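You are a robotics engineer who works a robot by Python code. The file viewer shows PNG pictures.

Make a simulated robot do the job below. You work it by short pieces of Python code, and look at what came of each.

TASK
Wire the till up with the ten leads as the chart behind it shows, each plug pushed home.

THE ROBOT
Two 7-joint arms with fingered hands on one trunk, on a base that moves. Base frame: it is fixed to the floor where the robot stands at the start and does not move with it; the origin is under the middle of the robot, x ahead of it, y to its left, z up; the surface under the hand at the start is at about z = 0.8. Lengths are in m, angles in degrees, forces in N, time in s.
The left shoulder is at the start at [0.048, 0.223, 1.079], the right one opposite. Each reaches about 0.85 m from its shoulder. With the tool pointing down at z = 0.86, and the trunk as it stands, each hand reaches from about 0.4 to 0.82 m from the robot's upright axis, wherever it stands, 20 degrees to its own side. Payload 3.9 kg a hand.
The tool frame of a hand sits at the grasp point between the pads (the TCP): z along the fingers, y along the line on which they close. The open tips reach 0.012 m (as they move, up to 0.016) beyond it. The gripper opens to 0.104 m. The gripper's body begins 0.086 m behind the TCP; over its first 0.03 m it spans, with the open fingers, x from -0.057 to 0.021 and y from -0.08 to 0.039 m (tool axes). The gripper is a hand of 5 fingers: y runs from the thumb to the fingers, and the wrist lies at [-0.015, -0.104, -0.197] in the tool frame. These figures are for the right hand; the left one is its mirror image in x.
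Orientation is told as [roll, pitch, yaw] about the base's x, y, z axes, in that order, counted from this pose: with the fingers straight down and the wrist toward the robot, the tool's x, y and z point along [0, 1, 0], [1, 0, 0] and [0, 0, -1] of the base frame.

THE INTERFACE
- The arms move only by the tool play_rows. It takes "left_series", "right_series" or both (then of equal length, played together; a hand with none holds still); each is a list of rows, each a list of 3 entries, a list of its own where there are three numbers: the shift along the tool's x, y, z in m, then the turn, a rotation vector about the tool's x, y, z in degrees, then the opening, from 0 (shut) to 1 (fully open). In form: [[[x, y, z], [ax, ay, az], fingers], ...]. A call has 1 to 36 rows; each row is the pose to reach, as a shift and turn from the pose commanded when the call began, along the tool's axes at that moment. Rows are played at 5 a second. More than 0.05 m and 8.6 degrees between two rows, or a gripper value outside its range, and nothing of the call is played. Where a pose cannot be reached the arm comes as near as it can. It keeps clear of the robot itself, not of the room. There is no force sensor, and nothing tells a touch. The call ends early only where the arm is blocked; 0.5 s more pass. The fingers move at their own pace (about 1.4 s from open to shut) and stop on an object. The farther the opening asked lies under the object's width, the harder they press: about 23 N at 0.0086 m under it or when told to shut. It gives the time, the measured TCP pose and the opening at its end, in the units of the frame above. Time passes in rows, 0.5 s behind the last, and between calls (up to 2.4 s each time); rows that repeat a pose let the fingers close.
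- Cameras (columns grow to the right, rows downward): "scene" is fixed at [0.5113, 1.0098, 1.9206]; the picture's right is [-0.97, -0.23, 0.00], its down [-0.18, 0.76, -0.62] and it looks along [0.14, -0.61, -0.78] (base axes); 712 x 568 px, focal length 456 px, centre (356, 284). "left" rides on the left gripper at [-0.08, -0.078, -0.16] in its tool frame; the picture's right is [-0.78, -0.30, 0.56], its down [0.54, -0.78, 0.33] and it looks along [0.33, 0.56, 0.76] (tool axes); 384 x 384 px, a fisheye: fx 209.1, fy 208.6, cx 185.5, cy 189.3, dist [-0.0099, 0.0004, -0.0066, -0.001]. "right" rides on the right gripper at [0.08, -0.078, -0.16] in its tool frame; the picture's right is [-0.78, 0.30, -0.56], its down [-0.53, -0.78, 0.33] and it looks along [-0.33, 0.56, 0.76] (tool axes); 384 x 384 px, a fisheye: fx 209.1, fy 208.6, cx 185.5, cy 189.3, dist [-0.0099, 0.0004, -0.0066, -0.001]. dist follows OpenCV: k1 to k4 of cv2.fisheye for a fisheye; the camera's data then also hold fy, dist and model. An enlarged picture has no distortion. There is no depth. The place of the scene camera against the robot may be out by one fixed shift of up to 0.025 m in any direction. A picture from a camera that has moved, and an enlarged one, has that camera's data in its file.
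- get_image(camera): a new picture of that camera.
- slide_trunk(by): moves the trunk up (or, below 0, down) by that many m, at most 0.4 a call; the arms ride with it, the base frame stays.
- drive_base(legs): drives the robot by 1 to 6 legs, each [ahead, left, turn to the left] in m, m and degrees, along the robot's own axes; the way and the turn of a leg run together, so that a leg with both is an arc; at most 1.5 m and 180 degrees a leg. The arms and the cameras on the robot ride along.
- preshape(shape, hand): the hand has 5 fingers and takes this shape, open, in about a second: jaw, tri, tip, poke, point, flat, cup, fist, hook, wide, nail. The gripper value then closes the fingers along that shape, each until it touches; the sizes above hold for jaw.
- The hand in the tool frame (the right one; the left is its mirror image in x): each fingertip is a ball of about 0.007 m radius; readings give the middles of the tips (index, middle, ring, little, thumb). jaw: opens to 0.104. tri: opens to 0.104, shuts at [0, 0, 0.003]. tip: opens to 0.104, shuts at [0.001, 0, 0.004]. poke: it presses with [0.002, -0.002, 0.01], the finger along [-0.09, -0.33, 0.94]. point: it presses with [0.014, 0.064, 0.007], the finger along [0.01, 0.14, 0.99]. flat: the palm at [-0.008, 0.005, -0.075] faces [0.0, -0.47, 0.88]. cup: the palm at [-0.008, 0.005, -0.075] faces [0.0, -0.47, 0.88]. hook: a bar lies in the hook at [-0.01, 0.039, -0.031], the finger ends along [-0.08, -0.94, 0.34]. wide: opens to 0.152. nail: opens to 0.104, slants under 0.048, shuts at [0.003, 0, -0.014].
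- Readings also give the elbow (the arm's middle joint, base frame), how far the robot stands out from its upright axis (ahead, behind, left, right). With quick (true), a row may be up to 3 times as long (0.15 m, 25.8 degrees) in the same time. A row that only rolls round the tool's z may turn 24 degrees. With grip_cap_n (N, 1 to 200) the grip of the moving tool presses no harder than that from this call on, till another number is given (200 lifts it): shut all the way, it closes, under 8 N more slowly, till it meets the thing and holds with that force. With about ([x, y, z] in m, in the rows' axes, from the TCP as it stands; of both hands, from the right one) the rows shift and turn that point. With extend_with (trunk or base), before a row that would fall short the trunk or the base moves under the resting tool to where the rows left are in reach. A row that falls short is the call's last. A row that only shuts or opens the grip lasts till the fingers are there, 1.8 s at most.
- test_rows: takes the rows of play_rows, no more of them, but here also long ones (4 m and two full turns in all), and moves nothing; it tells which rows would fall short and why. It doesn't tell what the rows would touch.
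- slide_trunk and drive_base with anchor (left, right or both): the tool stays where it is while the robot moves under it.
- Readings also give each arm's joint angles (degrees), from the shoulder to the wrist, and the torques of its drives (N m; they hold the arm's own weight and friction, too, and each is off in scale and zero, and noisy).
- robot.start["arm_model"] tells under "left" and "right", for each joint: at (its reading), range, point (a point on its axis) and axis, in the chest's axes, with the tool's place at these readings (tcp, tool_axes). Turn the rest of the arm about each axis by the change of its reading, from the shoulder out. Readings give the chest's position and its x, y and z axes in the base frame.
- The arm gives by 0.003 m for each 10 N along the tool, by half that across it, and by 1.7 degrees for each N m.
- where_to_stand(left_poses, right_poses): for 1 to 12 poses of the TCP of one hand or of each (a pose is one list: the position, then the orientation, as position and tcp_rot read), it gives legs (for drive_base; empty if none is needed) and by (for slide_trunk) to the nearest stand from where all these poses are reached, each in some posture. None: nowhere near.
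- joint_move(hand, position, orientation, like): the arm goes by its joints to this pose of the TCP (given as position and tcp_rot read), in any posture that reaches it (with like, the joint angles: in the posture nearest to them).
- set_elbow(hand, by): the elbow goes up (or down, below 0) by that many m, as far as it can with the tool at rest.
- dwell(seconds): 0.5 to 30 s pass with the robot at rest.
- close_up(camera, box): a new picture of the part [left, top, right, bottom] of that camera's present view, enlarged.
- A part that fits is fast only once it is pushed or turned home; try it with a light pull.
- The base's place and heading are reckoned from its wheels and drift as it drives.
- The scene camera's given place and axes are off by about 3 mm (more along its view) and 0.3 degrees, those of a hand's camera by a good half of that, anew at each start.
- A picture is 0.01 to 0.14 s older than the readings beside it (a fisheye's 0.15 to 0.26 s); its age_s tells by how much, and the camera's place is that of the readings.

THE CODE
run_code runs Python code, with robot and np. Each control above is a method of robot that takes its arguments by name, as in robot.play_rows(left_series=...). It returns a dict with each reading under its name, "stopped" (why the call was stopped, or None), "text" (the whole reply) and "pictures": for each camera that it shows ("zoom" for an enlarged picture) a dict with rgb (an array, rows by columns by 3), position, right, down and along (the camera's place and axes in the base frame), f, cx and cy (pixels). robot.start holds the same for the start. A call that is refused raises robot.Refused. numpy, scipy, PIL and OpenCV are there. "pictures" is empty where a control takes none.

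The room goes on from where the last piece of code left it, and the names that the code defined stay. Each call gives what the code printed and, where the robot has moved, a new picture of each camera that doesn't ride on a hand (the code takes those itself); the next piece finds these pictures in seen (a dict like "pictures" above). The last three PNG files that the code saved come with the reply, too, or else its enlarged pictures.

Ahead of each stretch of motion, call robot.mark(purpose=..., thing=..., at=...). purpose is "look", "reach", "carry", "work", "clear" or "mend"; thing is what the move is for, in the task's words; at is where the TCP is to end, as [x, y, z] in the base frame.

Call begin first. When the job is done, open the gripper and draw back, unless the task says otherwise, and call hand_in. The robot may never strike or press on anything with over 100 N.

Request:
begin()

```text
The code runs in /workdir/runs/start0.
t: 0.0
left_position: [0.3552, 0.507, 1.1364]
left_tcp_rot: [-0.1, 0.0, 0.1]
left_finger_gap: 0.1036
left_shape: jaw
left_fingertips: [[-0.0062, 0.0578, 0.0028], [0.0113, 0.0588, 0.0043], [0.0288, 0.0603, 0.0002], [0.0419, 0.0566, -0.0196], [-0.0003, -0.0588, 0.0024]]
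left_joint angles: [47.6, 107.3, -4.3, 98.6, 106.9, -86.3, 7.0]
left_joint torques: [3.09, 10.56, 6.15, -2.13, -0.16, 0.78, -0.03]
left_elbow: [-0.0001, 0.5374, 1.1641]
right_position: [0.4314, 0.0617, 1.1217]
right_tcp_rot: [-0.1, 0.2, 0.0]
right_finger_gap: 0.104
right_shape: jaw
right_fingertips: [[0.0052, 0.0582, 0.0032], [-0.0118, 0.0588, 0.0045], [-0.0274, 0.0598, 0.0001], [-0.0428, 0.0577, -0.0192], [-0.0003, -0.0592, 0.0025]]
right_joint angles: [130.9, 8.8, -81.6, 95.1, -92.8, 98.0, -94.1]
right_joint torques: [14.02, 3.1, 6.54, -2.6, -0.93, -0.07, -0.09]
right_elbow: [0.315, -0.2536, 1.262]
trunk travel left (down, up): [-0.2, 0.191]
robot x, y, heading: [-0.0035, -0.0003, -0.2]
stands out: [0.508, 0.415, 0.603, 0.307]
chest position: [0.0087, 0.0036, 1.0838]
chest axes: [[0.9913, -0.0003, -0.1318], [0.0, 1.0, -0.0024], [0.1318, 0.0024, 0.9913]]
at 0 s; pictures: scene
```

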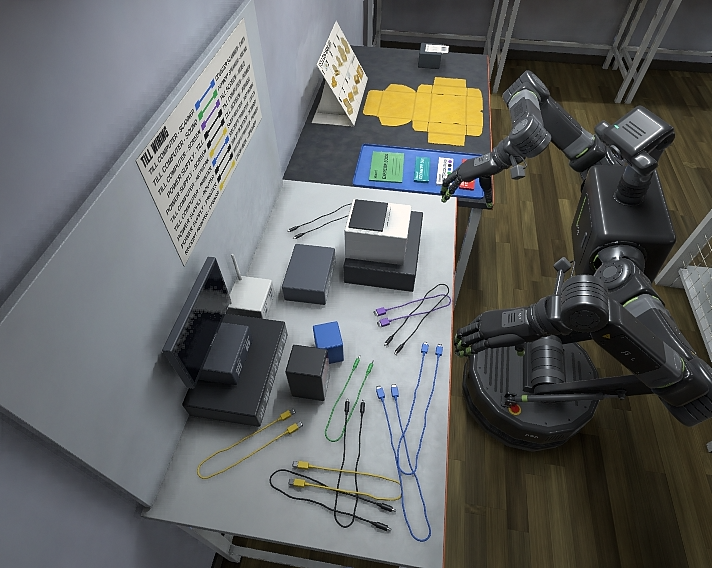

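```python
import numpy as np, cv2, os
from PIL import Image
print(os.getcwd())
print(robot.start.keys())
print(robot.start['arm_model'])
def save(p,name):
    Image.fromarray(np.asarray(p['rgb']).astype(np.uint8)).save(name)
r=robot.close_up(camera='scene',box=[125,0,285,270])
print(r['text']); 
z=r['pictures']['zoom']; print({k:v for k,v in z.items() if k!='rgb'}, z['rgb'].shape)
save(z,'chart.png')
l=robot.get_image(camera='left'); save(l['pictures']['left'],'l.png')
l=robot.get_image(camera='right'); save(l['pictures']['right'],'r.png')
print({k:v for k,v in l['pictures']['right'].items() if k!='rgb'})
```

```text
/workdir/runs/start0
dict_keys(['stopped', 'text', 't', 'left_position', 'left_tcp_rot', 'left_finger_gap', 'left_shape', 'left_fingertips', 'left_joint angles', 'left_joint torques', 'left_elbow', 'right_position', 'right_tcp_rot', 'right_finger_gap', 'right_shape', 'right_fingertips', 'right_joint angles', 'right_joint torques', 'right_elbow', 'trunk travel left (down, up)', 'robot x, y, heading', 'stands out', 'chest position', 'chest axes', 'pictures', 'arm_model'])
{'left': {'at': [47.56, 107.35, -4.33, 98.65, 106.89, -86.3, 7.01], 'range': [[-66.0, 170.0], [-23.0, 147.0], [-147.0, 147.0], [2.0, 144.0], [-164.0, 164.0], [-115.0, 115.0], [-172.0, 172.0]], 'point': [[0.0394, 0.151, 0.0009], [0.0393, 0.2205, 0.0011], [0.0177, 0.3142, 0.0211], [-0.0184, 0.5334, 0.0815], [0.0521, 0.5405, 0.1504], [0.2064, 0.5153, 0.2839], [0.245, 0.5155, 0.2447]], 'axis': [[0.0003, -1.0, -0.0024], [0.6744, -0.0015, 0.7384], [0.2205, -0.954, -0.2034], [0.6517, 0.2992, -0.697], [-0.7506, 0.1225, -0.6493], [-0.0851, -0.9924, -0.0889], [-0.7023, -0.0035, 0.7119]], 'slides': [False, False, False, False, False, False, False], 'tcp': [0.3361, 0.5011, 0.1022], 'tool_axes': [[-0.0017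, 1.0, 0.0032], [0.9912, 0.0013, 0.1324], [0.1324, 0.0034, -0.9912]]}, 'right': {'at': [130.94, 8.76, -81.59, 95.06, -92.84, 98.05, -94.13], 'range': [[-66.0, 170.0], [-23.0, 147.0], [-147.0, 147.0], [2.0, 144.0], [-164.0, 164.0], [-115.0, 115.0], [-172.0, 172.0]], 'point': [[0.0394, -0.1561, 0.0002], [0.0395, -0.2256, 0.0], [0.1128, -0.2407, 0.0637], [0.2843, -0.2564, 0.2164], [0.2945, -0.1622, 0.2445], [0.2846, 0.0407, 0.2761], [0.3232, 0.0409, 0.2369]], 'axis': [[0.0003, -1.0, -0.0024], [0.6556, 0.002, -0.7551], [0.7463, -0.1536, 0.6476], [-0.6653, -0.1464, 0.7321], [-0.0483, 0.987, 0.1535], [-0.7111, 0.0739, -0.6992], [0.7013, 0.0034, -0.7129]], 'slides': [False, False, False, False, False, False, False], 'tcp': [0.414, 0.0565, 0.0943], 'tool_axes': [[-0.001, 1.0, 0.0037], [0.9914, 0.0005, 0.131], [0.131, 0.0038, -0.9914]]}}
2.10 times; it has an f, cx and cy of its own
{'position': array([0.5113, 1.0098, 1.9206]), 'right': array([-0.9738, -0.2272,  0.    ]), 'down': array([-0.1775,  0.7609, -0.6241]), 'along': array([ 0.1418, -0.6078, -0.7814]), 'f': 958.3, 'cx': 673.7, 'cy': 597.5, 'age_s': 0.117} (568, 712, 3)
{'position': array([0.3545, 0.1429, 1.28  ]), 'right': array([ 0.2961, -0.7752,  0.558 ]), 'down': array([-0.7773, -0.5351, -0.3309]), 'along': array([ 0.5551, -0.3358, -0.761 ]), 'f': 209.1, 'cx': 185.5, 'cy': 189.3, 'fy': 208.6, 'dist': array([-0.0099,  0.0004, -0.0066, -0.001 ]), 'model': 'fisheye', 'age_s': 0.224}
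at 0 s; pictures: chart.png, l.png, r.png
```

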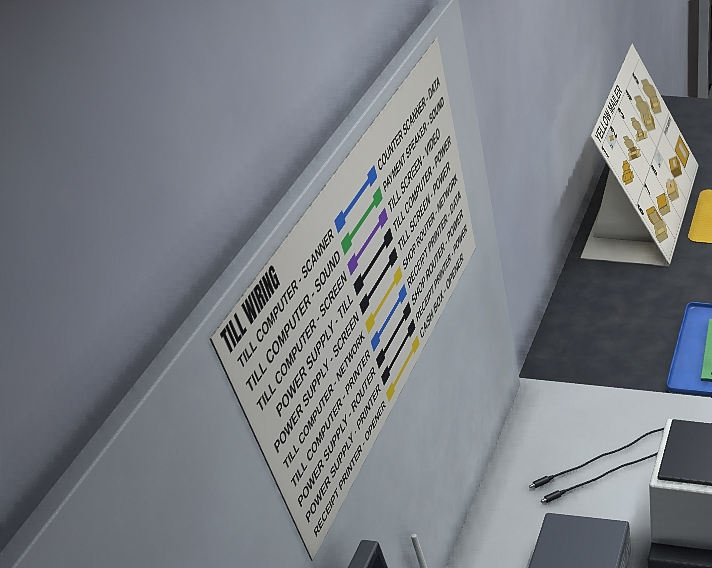

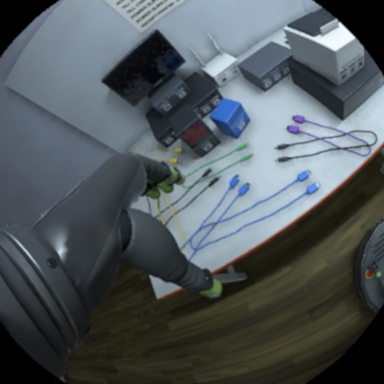

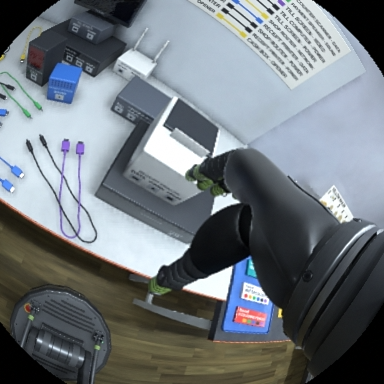

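```python
def zoom(cam,box,name=None):
    r=robot.close_up(camera=cam,box=[int(b) for b in box]); z=r['pictures']['zoom']
    if name: save(z,name)
    return z
def ray(p,u,v):
    if p.get('model')=='fisheye':
        K=np.array([[p['f'],0,p['cx']],[0,p['fy'],p['cy']],[0,0,1.]])
        a=(u-p['cx'])/p['f']; b=(v-p['cy'])/p['fy']; td=np.hypot(a,b); th=td; k=p['dist']
        for _ in range(20):
            f=th*(1+k[0]*th**2+k[1]*th**4+k[2]*th**6+k[3]*th**8)-td
            df=1+3*k[0]*th**2+5*k[1]*th**4+7*k[2]*th**6+9*k[3]*th**8
            th-=f/df
        s=np.sin(th)/max(td,1e-9)
        d=a*s*np.array(p['right'])+b*s*np.array(p['down'])+np.cos(th)*np.array(p['along'])
    else:
        d=(u-p['cx'])/p['f']*np.array(p['right'])+(v-p['cy'])/p['f']*np.array(p['down'])+np.array(p['along'])
    return d/np.linalg.norm(d)
def proj(p,P):
    P=np.asarray(P,float); D=P-np.array(p['position'])
    x=D@np.array(p['right']); y=D@np.array(p['down']); z=D@np.array(p['along'])
    if p.get('model')=='fisheye':
        r=np.hypot(x,y); th=np.arctan2(r,z); k=p['dist']
        td=th*(1+k[0]*th**2+k[1]*th**4+k[2]*th**6+k[3]*th**8); r=np.maximum(r,1e-9)
        return np.stack([p['cx']+p['f']*td*x/r,p['cy']+p['fy']*td*y/r],-1)
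    return np.stack([p['cx']+p['f']*x/z,p['cy']+p['f']*y/z],-1)
def onplane(p,u,v,z=0.8,n=(0,0,1),P0=None):
    d=ray(p,u,v); o=np.array(p['position']); n=np.array(n,float)
    if P0 is None: P0=np.array([0,0,z])
    return o+d*((np.array(P0)-o)@n)/(d@n)
def tri(obs):
    A=np.zeros((3,3)); b=np.zeros(3)
    for p,u,v in obs:
        d=ray(p,u,v); M=np.eye(3)-np.outer(d,d); A+=M; b+=M@np.array(p['position'])
    X=np.linalg.solve(A,b)
    res=[np.linalg.norm(np.cross(ray(p,u,v),X-np.array(p['position']))) for p,u,v in obs]
    return X,res
z=zoom('scene',[130,10,270,270])
src=np.float32([[211,339],[438,38],[477,248],[312,559]])
zc=r['pictures']['zoom']
M=cv2.getPerspectiveTransform(src,np.float32([[0,0],[1200,0],[1200,700],[0,700]]))
Image.fromarray(cv2.warpPerspective(zc['rgb'],M,(1200,700),flags=cv2.INTER_CUBIC)).save('chart.png')
zA=zoom('scene',[160,230,400,430],'a.png')
zB=zoom('scene',[180,380,440,560],'b.png')
```

```text
at 0 s; pictures: chart.png, a.png, b.png
```

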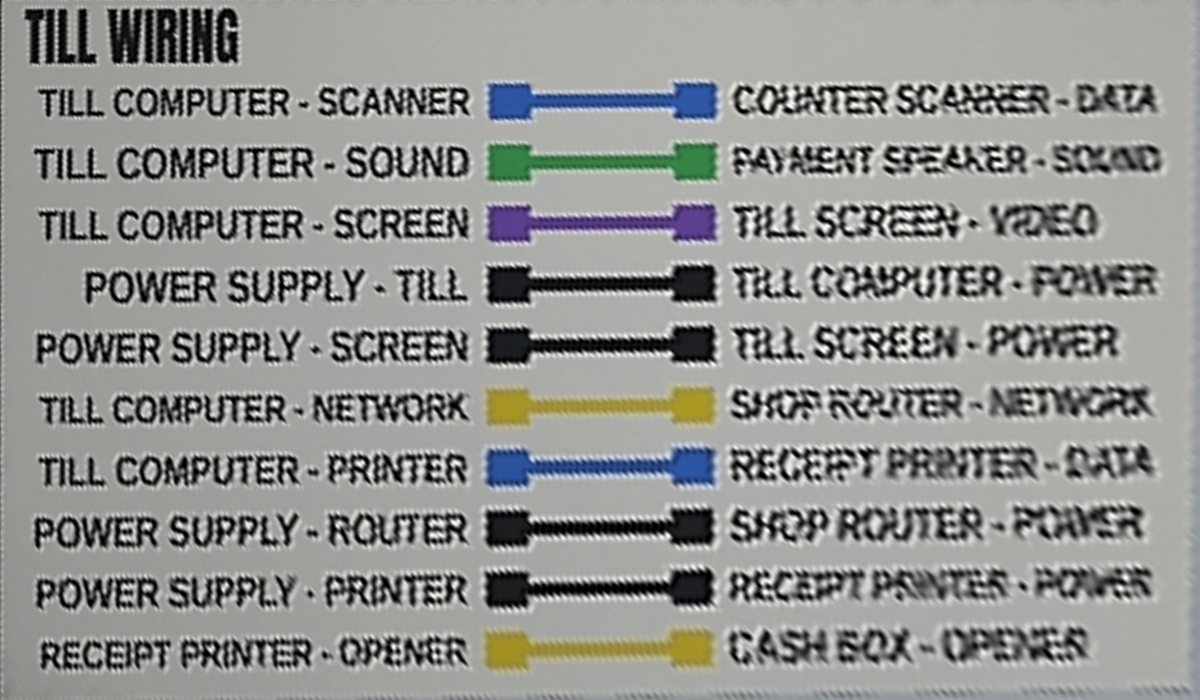

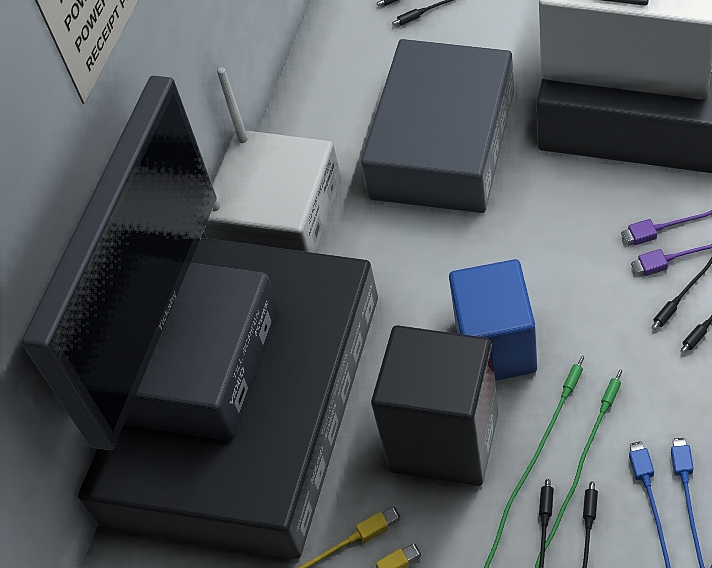

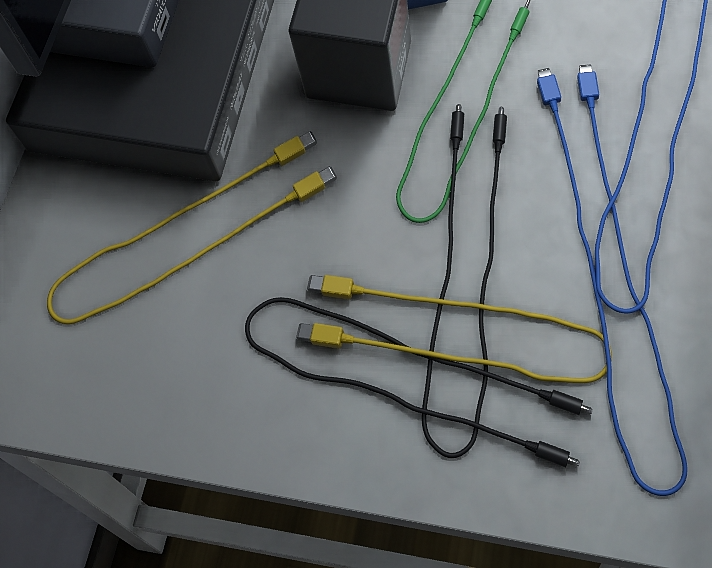

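```python
zl1=zoom('left',[135,60,255,180],'a.png')
zl2=zoom('left',[190,30,310,150],'b.png')
zl3=zoom('left',[280,20,384,124],'c.png')
print(zl1['rgb'].shape,zl1['f'])
```

```text
(384, 384, 3) 542.1
at 0 s; pictures: a.png, b.png, c.png
```

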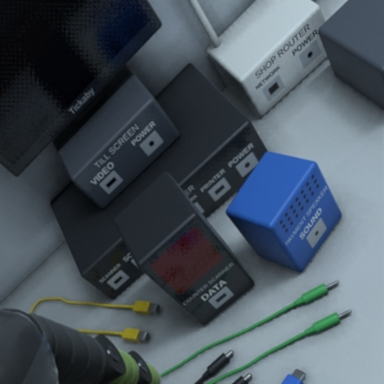

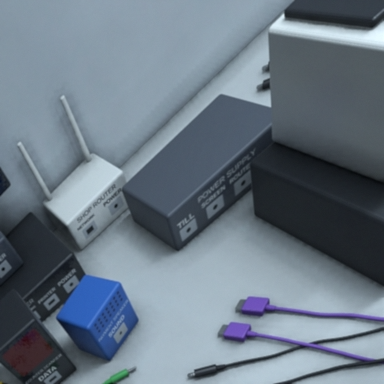

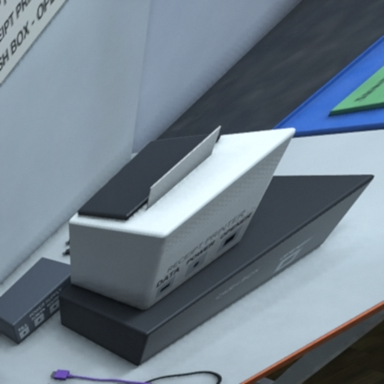

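```python
zr1=zoom('right',[20,10,130,120],'a.png')
zr2=zoom('right',[95,40,185,130],'b.png')
zr3=zoom('right',[95,140,205,250],'c.png')
```

```text
at 0 s; pictures: a.png, b.png, c.png
```

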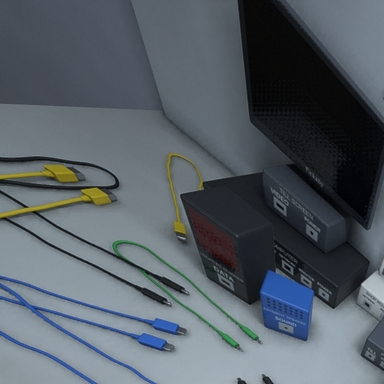

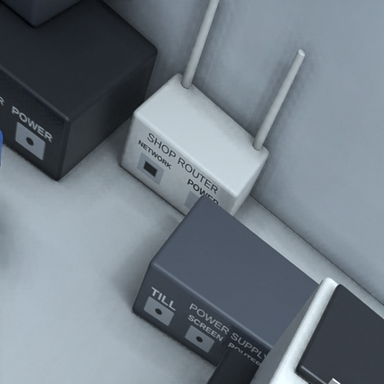

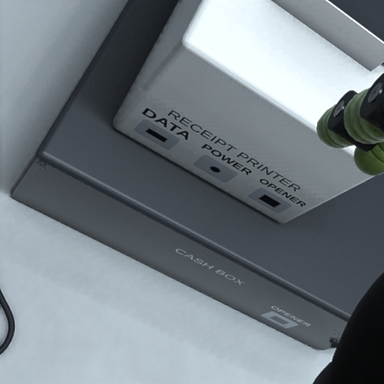

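```python
def scene_tiles(box=(140,170,480,568),w=140,h=112):
    T=[]
    xs=np.arange(box[0],box[2],w-10); ys=np.arange(box[1],box[3],h-8)
    for x in xs:
        for y in ys:
            x0=min(x,712-w); y0=min(y,568-h)
            T.append(zoom('scene',[x0,y0,x0+w,y0+h]))
    return T
def ortho(T,x0,x1,y0,y1,z=0.8,res=0.001,grid=0.05,off=np.zeros(3),label=True):
    # picture: up = +x, left = +y
    ys=np.arange(y1,y0,-res); xs=np.arange(x1,x0,-res)
    Y,X=np.meshgrid(ys,xs); P=np.stack([X,Y,np.full_like(X,z)],-1)-off
    out=np.zeros(X.shape+(3,),np.uint8); best=np.full(X.shape,-1e9)
    for t in T:
        uv=proj(t,P); H,W=t['rgb'].shape[:2]
        m=np.minimum(np.minimum(uv[...,0],W-1-uv[...,0]),np.minimum(uv[...,1],H-1-uv[...,1]))
        m=np.where(((P-t['position'])@t['along'])>0,m,-1)
        im=cv2.remap(np.ascontiguousarray(t['rgb']),uv[...,0].astype(np.float32),uv[...,1].astype(np.float32),cv2.INTER_CUBIC)
        s=(m>best)&(m>=0); out[s]=im[s]; best[s]=m[s]
    if grid:
        ov=out.copy()
        for x in np.arange(np.ceil(x0/grid)*grid,x1,grid):
            r_=int(round((x1-x)/res)); cv2.line(ov,(0,r_),(out.shape[1],r_),(255,0,0),1)
        for y in np.arange(np.ceil(y0/grid)*grid,y1,grid):
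            c=int(round((y1-y)/res)); cv2.line(ov,(c,0),(c,out.shape[0]),(255,0,0),1)
        out=cv2.addWeighted(out,0.75,ov,0.25,0)
        for x in np.arange(np.ceil(x0/grid)*grid,x1,grid):
            r_=int(round((x1-x)/res)); cv2.putText(out,'%.2f'%x,(2,r_-2),0,0.4,(255,255,0),1)
        for y in np.arange(np.ceil(y0/grid)*grid,y1,grid):
            c=int(round((y1-y)/res)); cv2.putText(out,'%.2f'%y,(c+2,12),0,0.35,(255,255,0),1)
    return out
T0=scene_tiles()
print(len(T0),T0[0]['f'])
Image.fromarray(ortho(T0,0.3,1.1,-0.5,1.0,z=0.8,res=0.001)).save('a.png')
```

```text
12 2310.1
at 0 s; pictures: a.png
```

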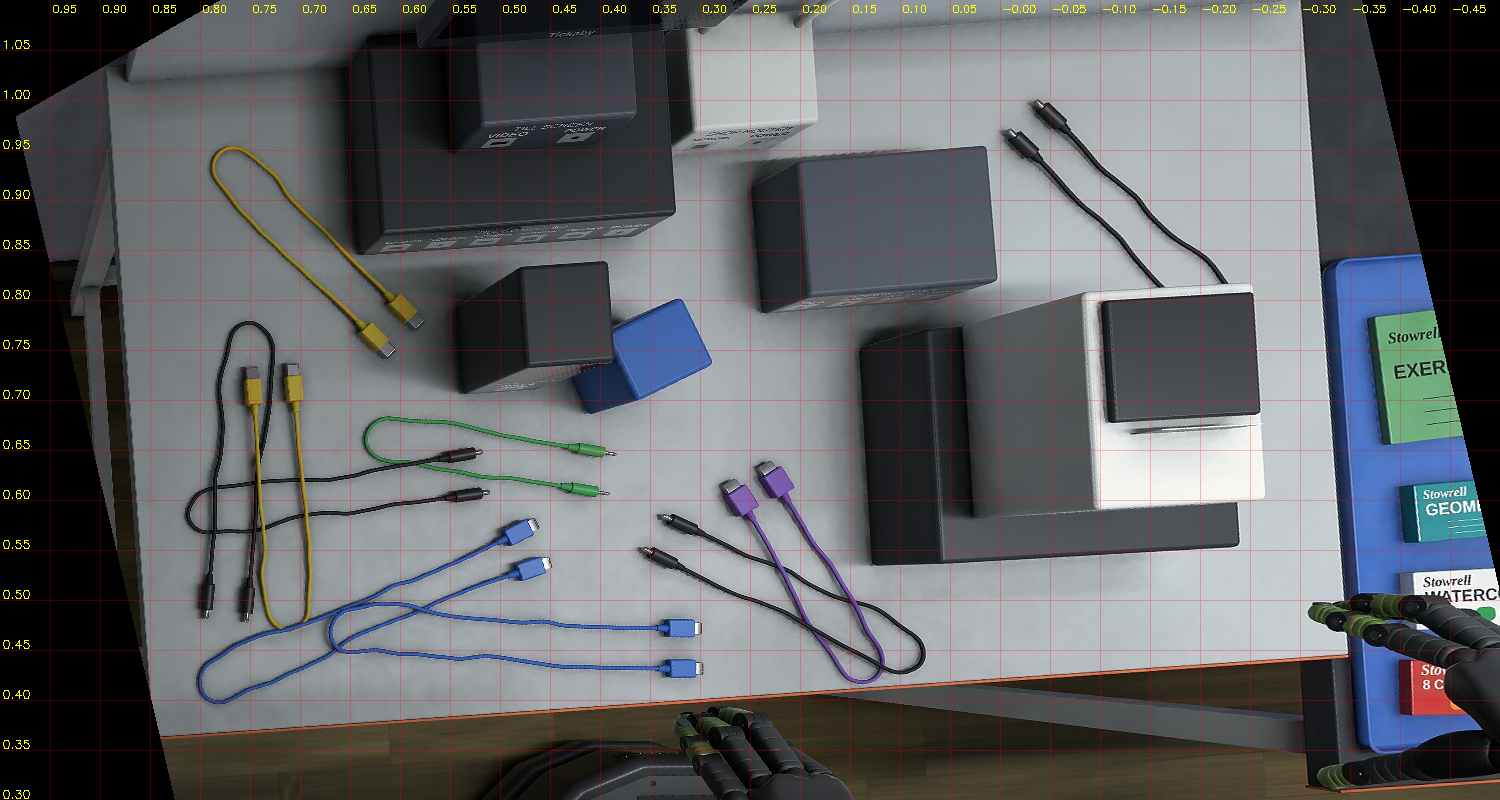

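```python
def look(cam,P,size=64,name=None):
    """enlarged picture of cam centred on point P"""
    p=robot.get_image(camera=cam)['pictures'][cam]
    u,v=proj(p,P); H,W=p['rgb'].shape[:2]
    w=size; h=size*H/W
    u=np.clip(u,w/2,W-w/2); v=np.clip(v,h/2,H-h/2)
    return zoom(cam,[round(u-w/2),round(v-h/2),round(u-w/2)+w,round(v-h/2)+round(h)],name)
def hand_tiles(cam,pts,size=64):
    return [look(cam,P,size) for P in pts]
pts=[(x,y,0.8) for x in (0.45,0.55,0.65,0.75) for y in (0.1,0.2,0.3,0.4,0.5,0.6)]
TL=hand_tiles('left',pts); TR=hand_tiles('right',pts)
a=ortho(TL,0.4,0.8,0.05,0.65,res=0.001); b=ortho(TR,0.4,0.8,0.05,0.65,res=0.001); c=ortho(T0,0.4,0.8,0.05,0.65,res=0.001)
Image.fromarray(np.vstack([np.hstack([a,b]),np.hstack([c,(a//2+b//2)])])).save('a.png')
```

```text
at 0 s; pictures: a.png
```

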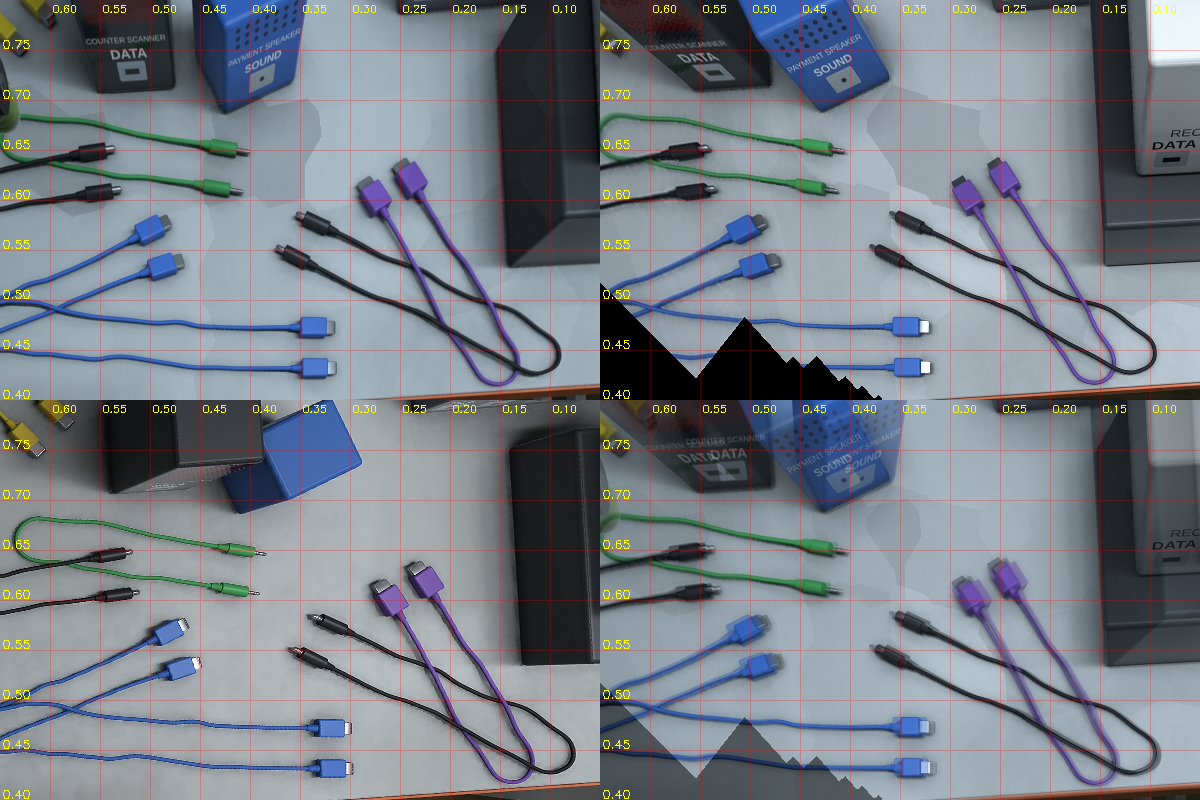

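```python
def warp(T,P,off=np.zeros(3)):
    P=P-off
    out=np.zeros(P.shape[:2]+(3,),np.uint8); best=np.full(P.shape[:2],-1e9)
    for t in T:
        uv=proj(t,P); H,W=t['rgb'].shape[:2]
        m=np.minimum(np.minimum(uv[...,0],W-1-uv[...,0]),np.minimum(uv[...,1],H-1-uv[...,1]))
        m=np.where(((P-t['position'])@t['along'])>0,m,-1)
        im=cv2.remap(np.ascontiguousarray(t['rgb']),uv[...,0].astype(np.float32),uv[...,1].astype(np.float32),cv2.INTER_CUBIC)
        s=(m>best)&(m>=0); out[s]=im[s]; best[s]=m[s]
    return out
def face(T,O,yaw,w,z0,z1,res=0.0003,off=np.zeros(3),grid=0.01,gain=1.5):
    """vertical plane through O (xy), inward normal at yaw; s runs to the right (-y)"""
    a=np.radians(yaw); r=np.array([np.sin(a),-np.cos(a),0])
    s=np.arange(-w/2,w/2,res); zz=np.arange(z1,z0,-res); S,Z=np.meshgrid(s,zz)
    P=np.array([O[0],O[1],0])+S[...,None]*r+Z[...,None]*np.array([0,0,1.])
    out=np.clip(warp(T,P,off).astype(float)*gain,0,255).astype(np.uint8)
    if grid:
        for x in np.arange(np.ceil(-w/2/grid)*grid,w/2,grid):
            c=int(round((x+w/2)/res)); cv2.line(out,(c,0),(c,6),(255,255,0),1)
            if round(x/grid)%2==0: cv2.putText(out,'%d'%round(x*1000),(c-8,17),0,0.33,(255,255,0),1)
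        for x in np.arange(np.ceil(z0/grid)*grid,z1,grid):
            c=int(round((z1-x)/res)); cv2.line(out,(0,c),(6,c),(255,255,0),1); cv2.putText(out,'%d'%round(x*1000),(8,c+4),0,0.33,(255,255,0),1)
    return out
P2=[(0.86,y,0.83) for y in (0.4,0.5,0.6)]+[(0.93,0.53,0.88),(0.95,0.28,0.83),(0.79,0.2,0.83),(0.8,0.1,0.83),(0.71,0.52,0.83),(0.7,0.4,0.83),(0.58,0.02,0.89),(0.58,-0.06,0.89),(0.55,-0.1,0.83),(0.55,0.05,0.83)]
TL2=hand_tiles('left',P2); TR2=hand_tiles('right',P2)
SOFF=np.array([0,0.015,0.])
ims=[face(TL2,(0.857,0.516),4,0.32,0.79,0.87),face(TR2,(0.857,0.516),4,0.32,0.79,0.87),face(T0,(0.857,0.516),4,0.32,0.79,0.87,off=SOFF)]
Image.fromarray(np.vstack(ims)).save('a.png')
ims=[face(TL2,(0.794,0.15),4,0.32,0.79,0.88),face(TR2,(0.794,0.15),4,0.32,0.79,0.88),face(T0,(0.794,0.15),4,0.32,0.79,0.88,off=SOFF)]
Image.fromarray(np.vstack(ims)).save('b.png')
```

```text
at 0 s; pictures: a.png, b.png
```

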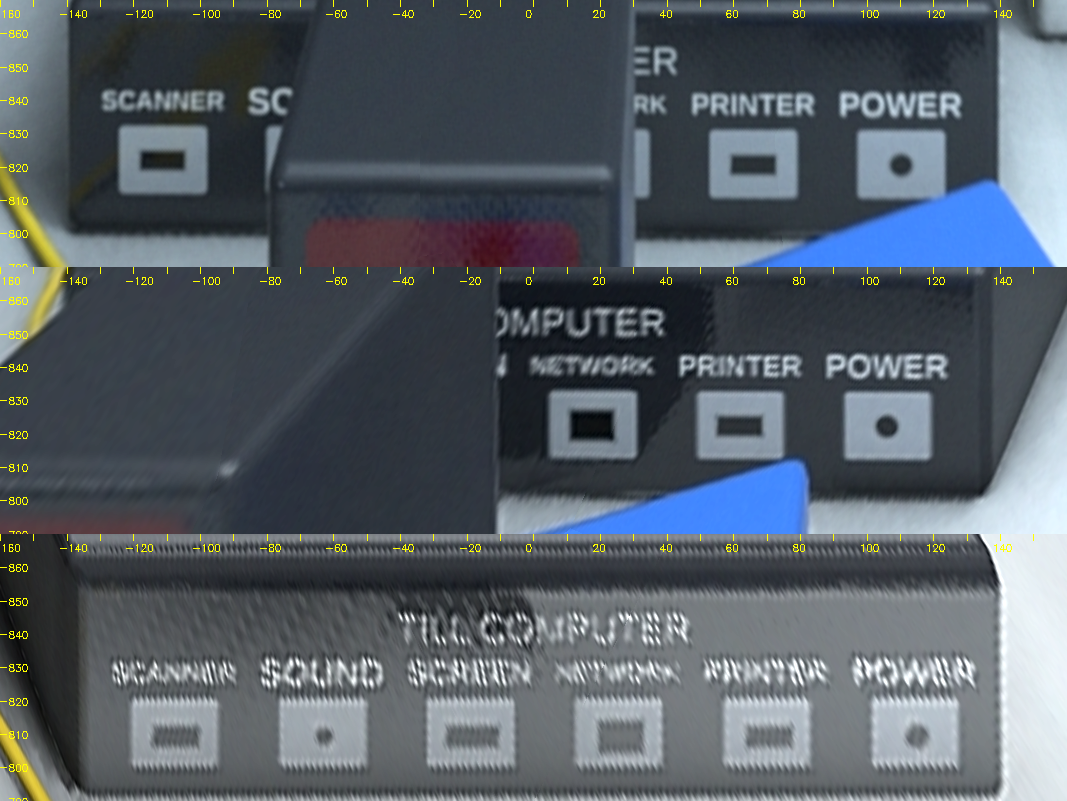

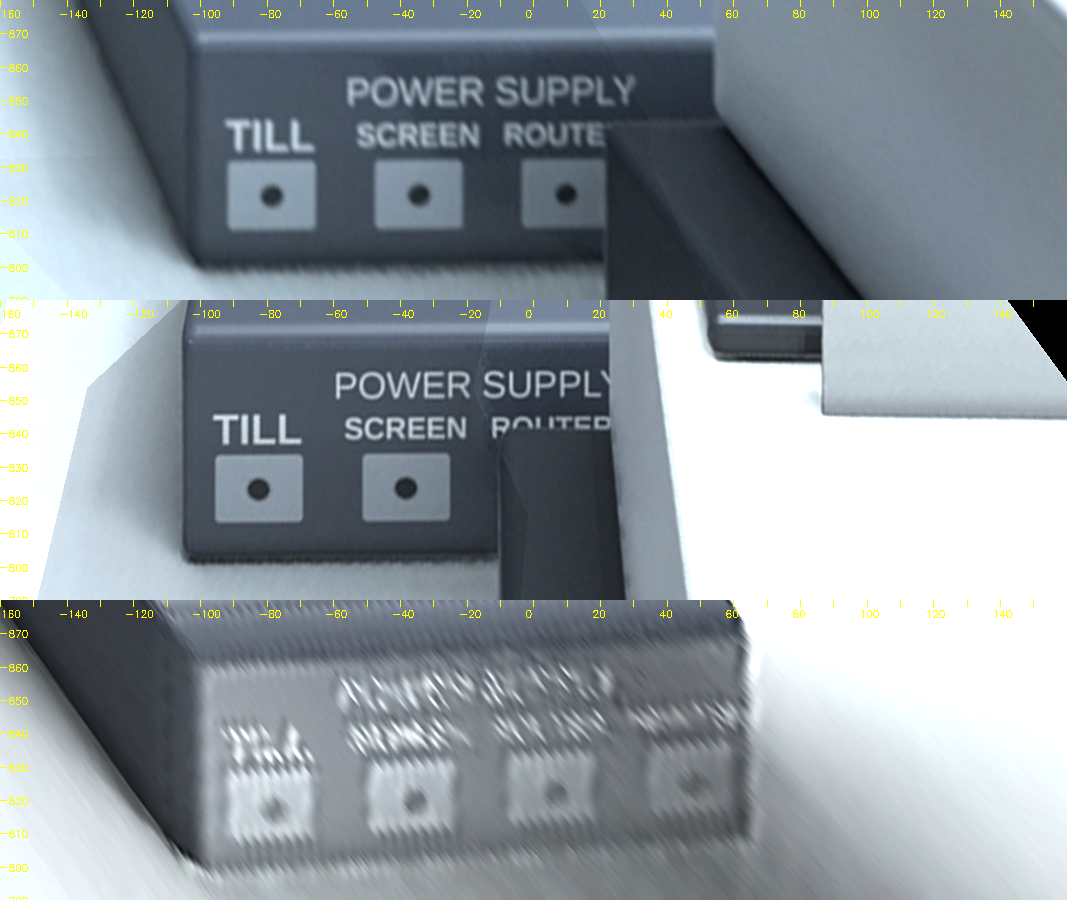

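```python
z1=zoom('scene',[270,195,430,320],'a.png')
z2=zoom('scene',[420,180,712,470],'b.png')
z3=zoom('scene',[425,130,565,240],'c.png')
```

```text
at 0 s; pictures: a.png, b.png, c.png
```

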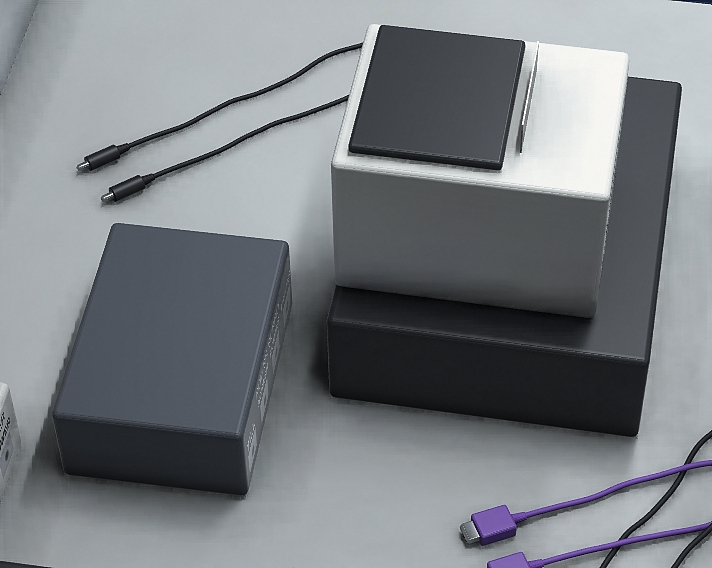

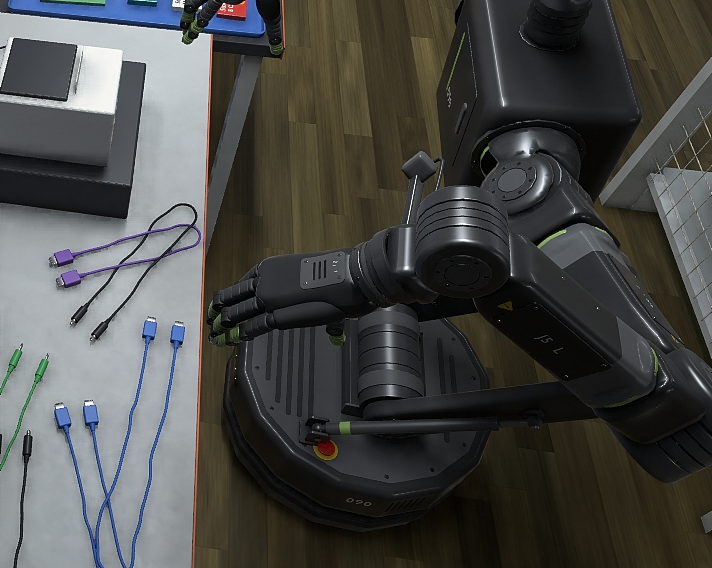

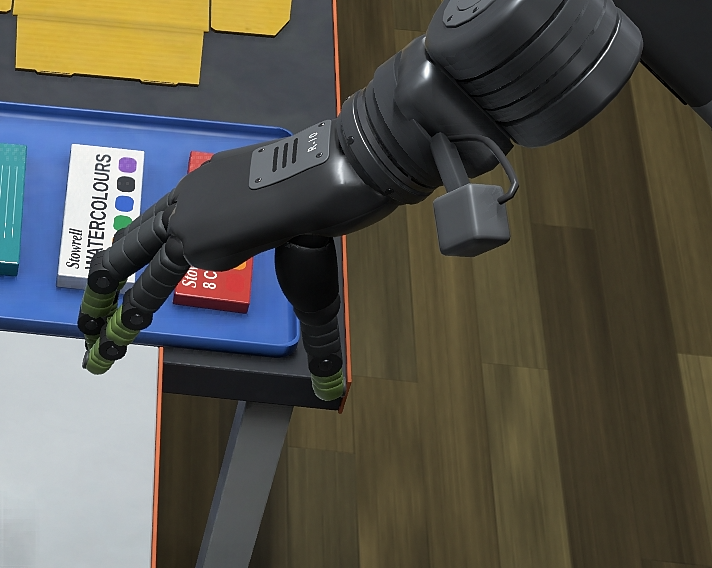

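```python
import time
np.set_printoptions(precision=4,suppress=True,linewidth=150)
def sp(p,u,v,z=0.8): return onplane(p,u,v,z-SOFF[2])+SOFF
def height(p,b,t,zb=0.8):
    B=sp(p,*b,z=zb); o=p['position']+SOFF; d=ray(p,*t)
    k=((B-o)[:2]@d[:2])/(d[:2]@d[:2]); return B,(o+k*d)
for n,b,t in [('psu FL',(246,494),(243,434)),('psu BL',(64,473),(55,415)),('cash BL',(331,396),(329,317)),('cash FL',(637,435),(650,358))]:
    print(n,*height(z1,b,t))
for uv in [(289,241),(114,224)]: print('psu top',sp(z1,*uv,z=0.868))
print('cash top FR',sp(z1,682,82,z=0.885))
for n,b,t in [('prn BL',(337,285),(332,163)),('prn FL',(593,316),(611,197))]:
    print(n,*height(z1,b,t,0.885))
for uv in [(630,52),(369,23)]: print('prn top',sp(z1,*uv,z=1.0))
z4=zoom('scene',[160,245,300,430],'a.png')
z5=zoom('scene',[270,310,360,405],'b.png')
ims=[face(TL2,(0.945,0.29),4,0.16,0.79,0.88,gain=1),face(TR2,(0.945,0.29),4,0.16,0.79,0.88,gain=1)]
ims2=[face(TL2,(0.925,0.53),4,0.16,0.85,0.94),face(TR2,(0.925,0.53),4,0.16,0.85,0.94)]
ims3=[face(TL2,(0.585,0.03),4,0.16,0.87,0.96,gain=1),face(TR2,(0.585,0.03),4,0.16,0.87,0.96,gain=1)]
Image.fromarray(np.vstack([np.hstack(ims),np.hstack(ims2),np.hstack(ims3)])).save('c.png')
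```

```text
psu FL [0.7873 0.2527 0.8   ] [0.7858 0.2522 0.8667]
psu BL [0.914 0.264 0.8  ] [0.9123 0.2631 0.8639]
cash BL [0.7516 0.1563 0.8   ] [0.7512 0.1562 0.8853]
cash FL [0.535  0.1416 0.8   ] [0.5346 0.1416 0.884 ]
psu top [0.8002 0.0789 0.868 ]
psu top [0.9263 0.0912 0.868 ]
cash top FR [ 0.5508 -0.1299  0.885 ]
prn BL [0.753  0.1265 0.885 ] [0.7541 0.1268 1.0018]
prn FL [0.5775 0.1145 0.885 ] [0.5755 0.1143 0.9999]
prn top [ 0.5846 -0.0231  1.    ]
prn top [ 0.7627 -0.0118  1.    ]
at 0 s; pictures: a.png, b.png, c.png
```

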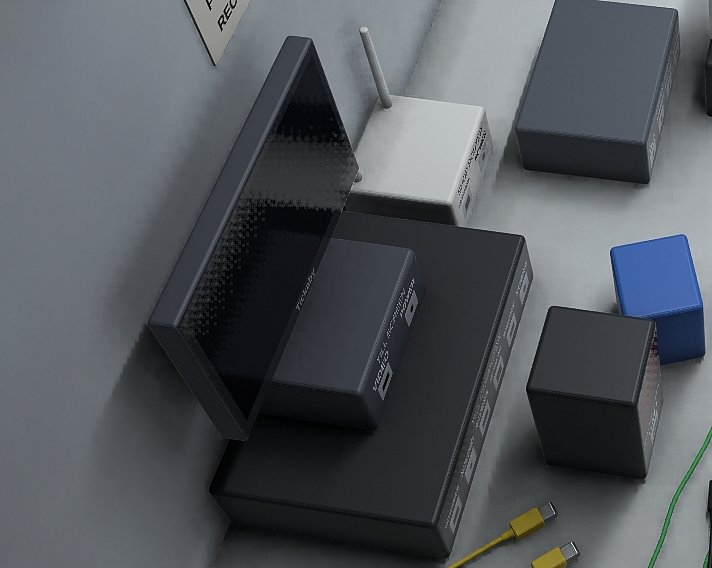

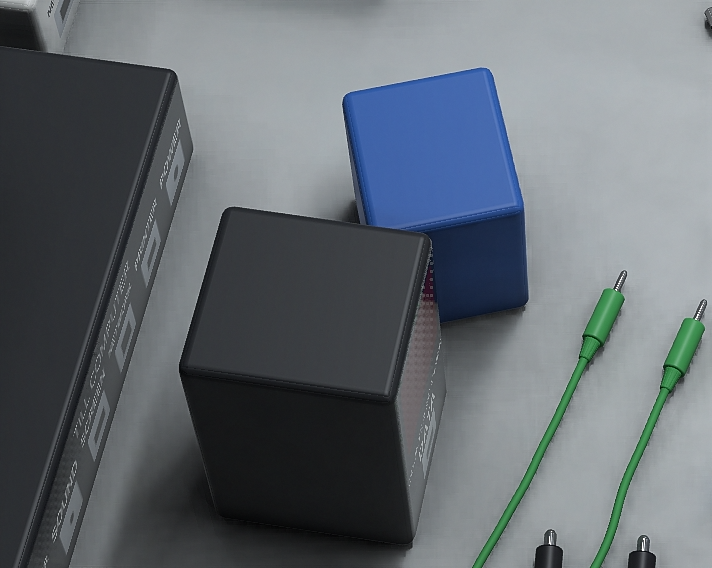

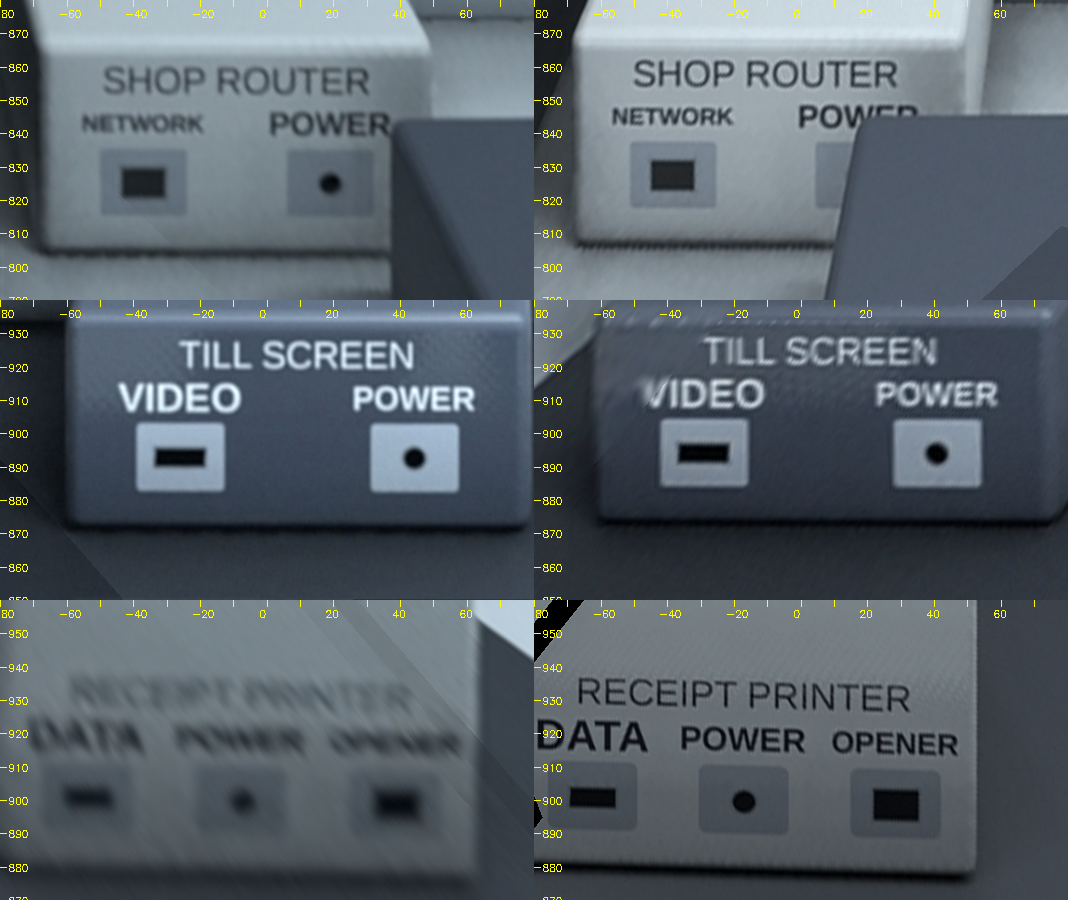

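```python
robot.mark(purpose='reach',thing='blue lead plug',at=[0.432,0.333,0.81])
r=robot.preshape(shape='tip',hand='right'); print(r['text'])
zoom('scene',[432,135,532,215],'a.png')
zoom('right',[130,120,330,320],'b.png')
p=robot.get_image(camera='left')['pictures']['left']
print(proj(p,r['right_position']))
```

```text
t: 0.9
left_position: [0.3548, 0.507, 1.136]
left_tcp_rot: [-0.1, 0.0, 0.1]
left_finger_gap: 0.1036
left_shape: jaw
left_fingertips: [[-0.0062, 0.0578, 0.0028], [0.0113, 0.0588, 0.0043], [0.0288, 0.0603, 0.0002], [0.0419, 0.0566, -0.0196], [-0.0003, -0.0588, 0.0024]]
left_joint angles: [47.8, 107.3, -4.6, 98.7, 106.9, -86.4, 7.0]
left_joint torques: [2.82, 10.6, 6.21, -2.22, -0.19, 0.76, -0.08]
left_elbow: [-0.0001, 0.5374, 1.1641]
right_position: [0.4311, 0.0617, 1.122]
right_tcp_rot: [-0.1, 0.2, 0.0]
right_finger_gap: 0.103
right_shape: tip
right_fingertips: [[0.0007, 0.0578, 0.003], [-0.0087, -0.0045, -0.0428], [-0.0252, -0.0067, -0.0514], [-0.0373, -0.0091, -0.0559], [-0.0003, -0.0592, 0.0025]]
right_joint angles: [131.0, 8.7, -81.6, 95.0, -92.8, 98.1, -94.2]
right_joint torques: [14.15, 2.72, 6.53, -2.78, -0.89, -0.08, -0.11]
right_elbow: [0.315, -0.2536, 1.262]
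trunk travel left (down, up): [-0.2, 0.191]
robot x, y, heading: [-0.0035, -0.0003, -0.2]
stands out: [0.498, 0.415, 0.603, 0.307]
chest position: [0.0086, 0.0036, 1.0838]
chest axes: [[0.9913, -0.0003, -0.1317], [0.0, 1.0, -0.0024], [0.1317, 0.0024, 0.9913]]
[394.86    31.3807]
at 1 s; pictures: scene, a.png, b.png
```

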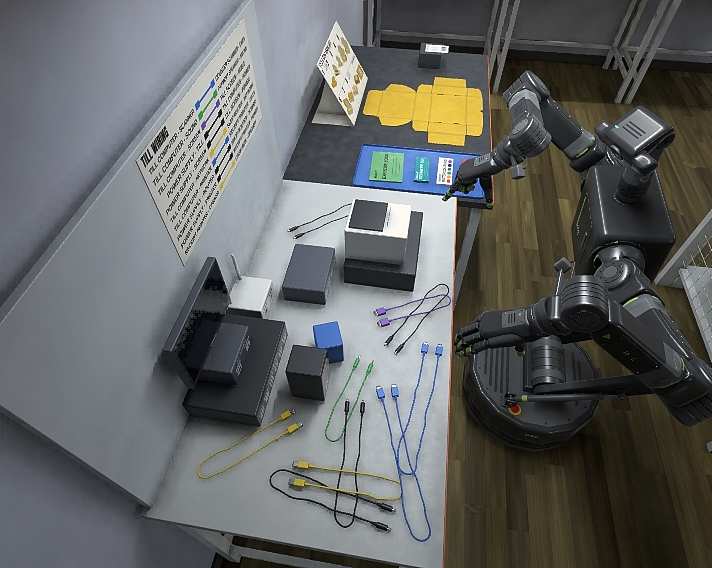

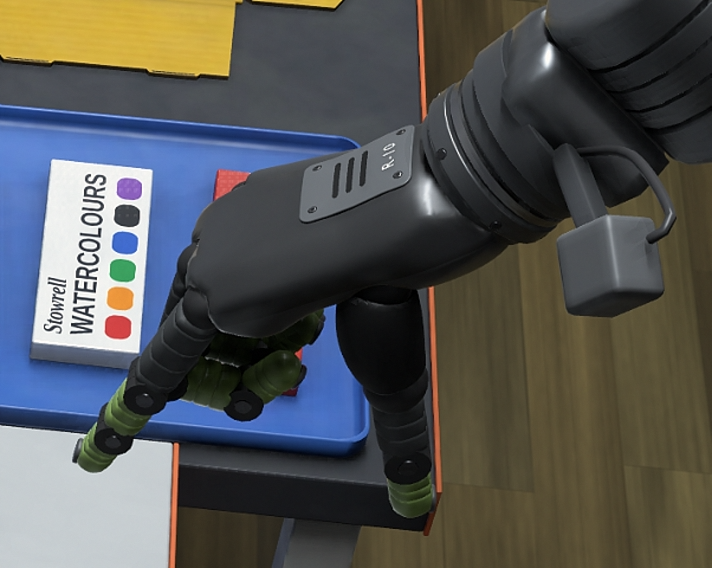

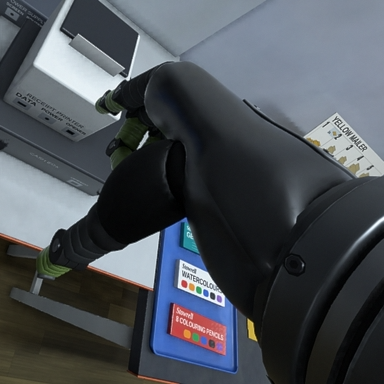

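```python
def topview(cam,C,z,w=0.09,res=0.0002,yaw=0,off=None,size=None,gain=1.3,T=None):
    if off is None: off=SOFF if cam=='scene' else np.zeros(3)
    if T is None: T=[look(cam,np.array([C[0],C[1],z])-off,size or (118 if cam=='scene' else 64))]
    a=np.radians(yaw); f=np.array([np.cos(a),np.sin(a),0]); l=np.array([-np.sin(a),np.cos(a),0])
    s=np.arange(-w/2,w/2,res); A,B=np.meshgrid(s,s)
    P=np.array([C[0],C[1],z])+A[...,None]*f-B[...,None]*l
    out=np.clip(warp(T,P,off).astype(float)*gain,0,255).astype(np.uint8)
    for x in np.arange(-0.2,0.2,0.01):
        c=int(round((x+w/2)/res))
        if 0<=c<len(s):
            cv2.line(out,(c,0),(c,5),(255,0,0),1); cv2.line(out,(0,c),(5,c),(255,0,0),1)
            cv2.putText(out,'%d'%round(x*1000),(c-8,15),0,0.3,(255,0,0),1); cv2.putText(out,'%d'%round(-x*1000),(7,c+3),0,0.3,(255,0,0),1)
    return out
ims=[topview('scene',(0.452,0.335),0.805,yaw=-90),topview('scene',(0.625,0.555),0.806,yaw=-82),topview('scene',(0.63,0.433),0.805,yaw=-98)]
ims2=[topview('scene',(0.713,0.74),0.806,yaw=3),topview('scene',(0.61,0.257),0.805,yaw=28),topview('left',(0.452,0.335),0.805,yaw=-90)]
Image.fromarray(np.vstack([np.hstack(ims),np.hstack(ims2)])).save('a.png')
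ims=[look('right',(0.452,0.335,0.805))['rgb'],look('right',(0.61,0.257,0.805))['rgb'],look('right',(0.71,0.73,0.805))['rgb']]
Image.fromarray(np.hstack(ims)).save('b.png')
```

```text
at 1 s; pictures: a.png, b.png
```

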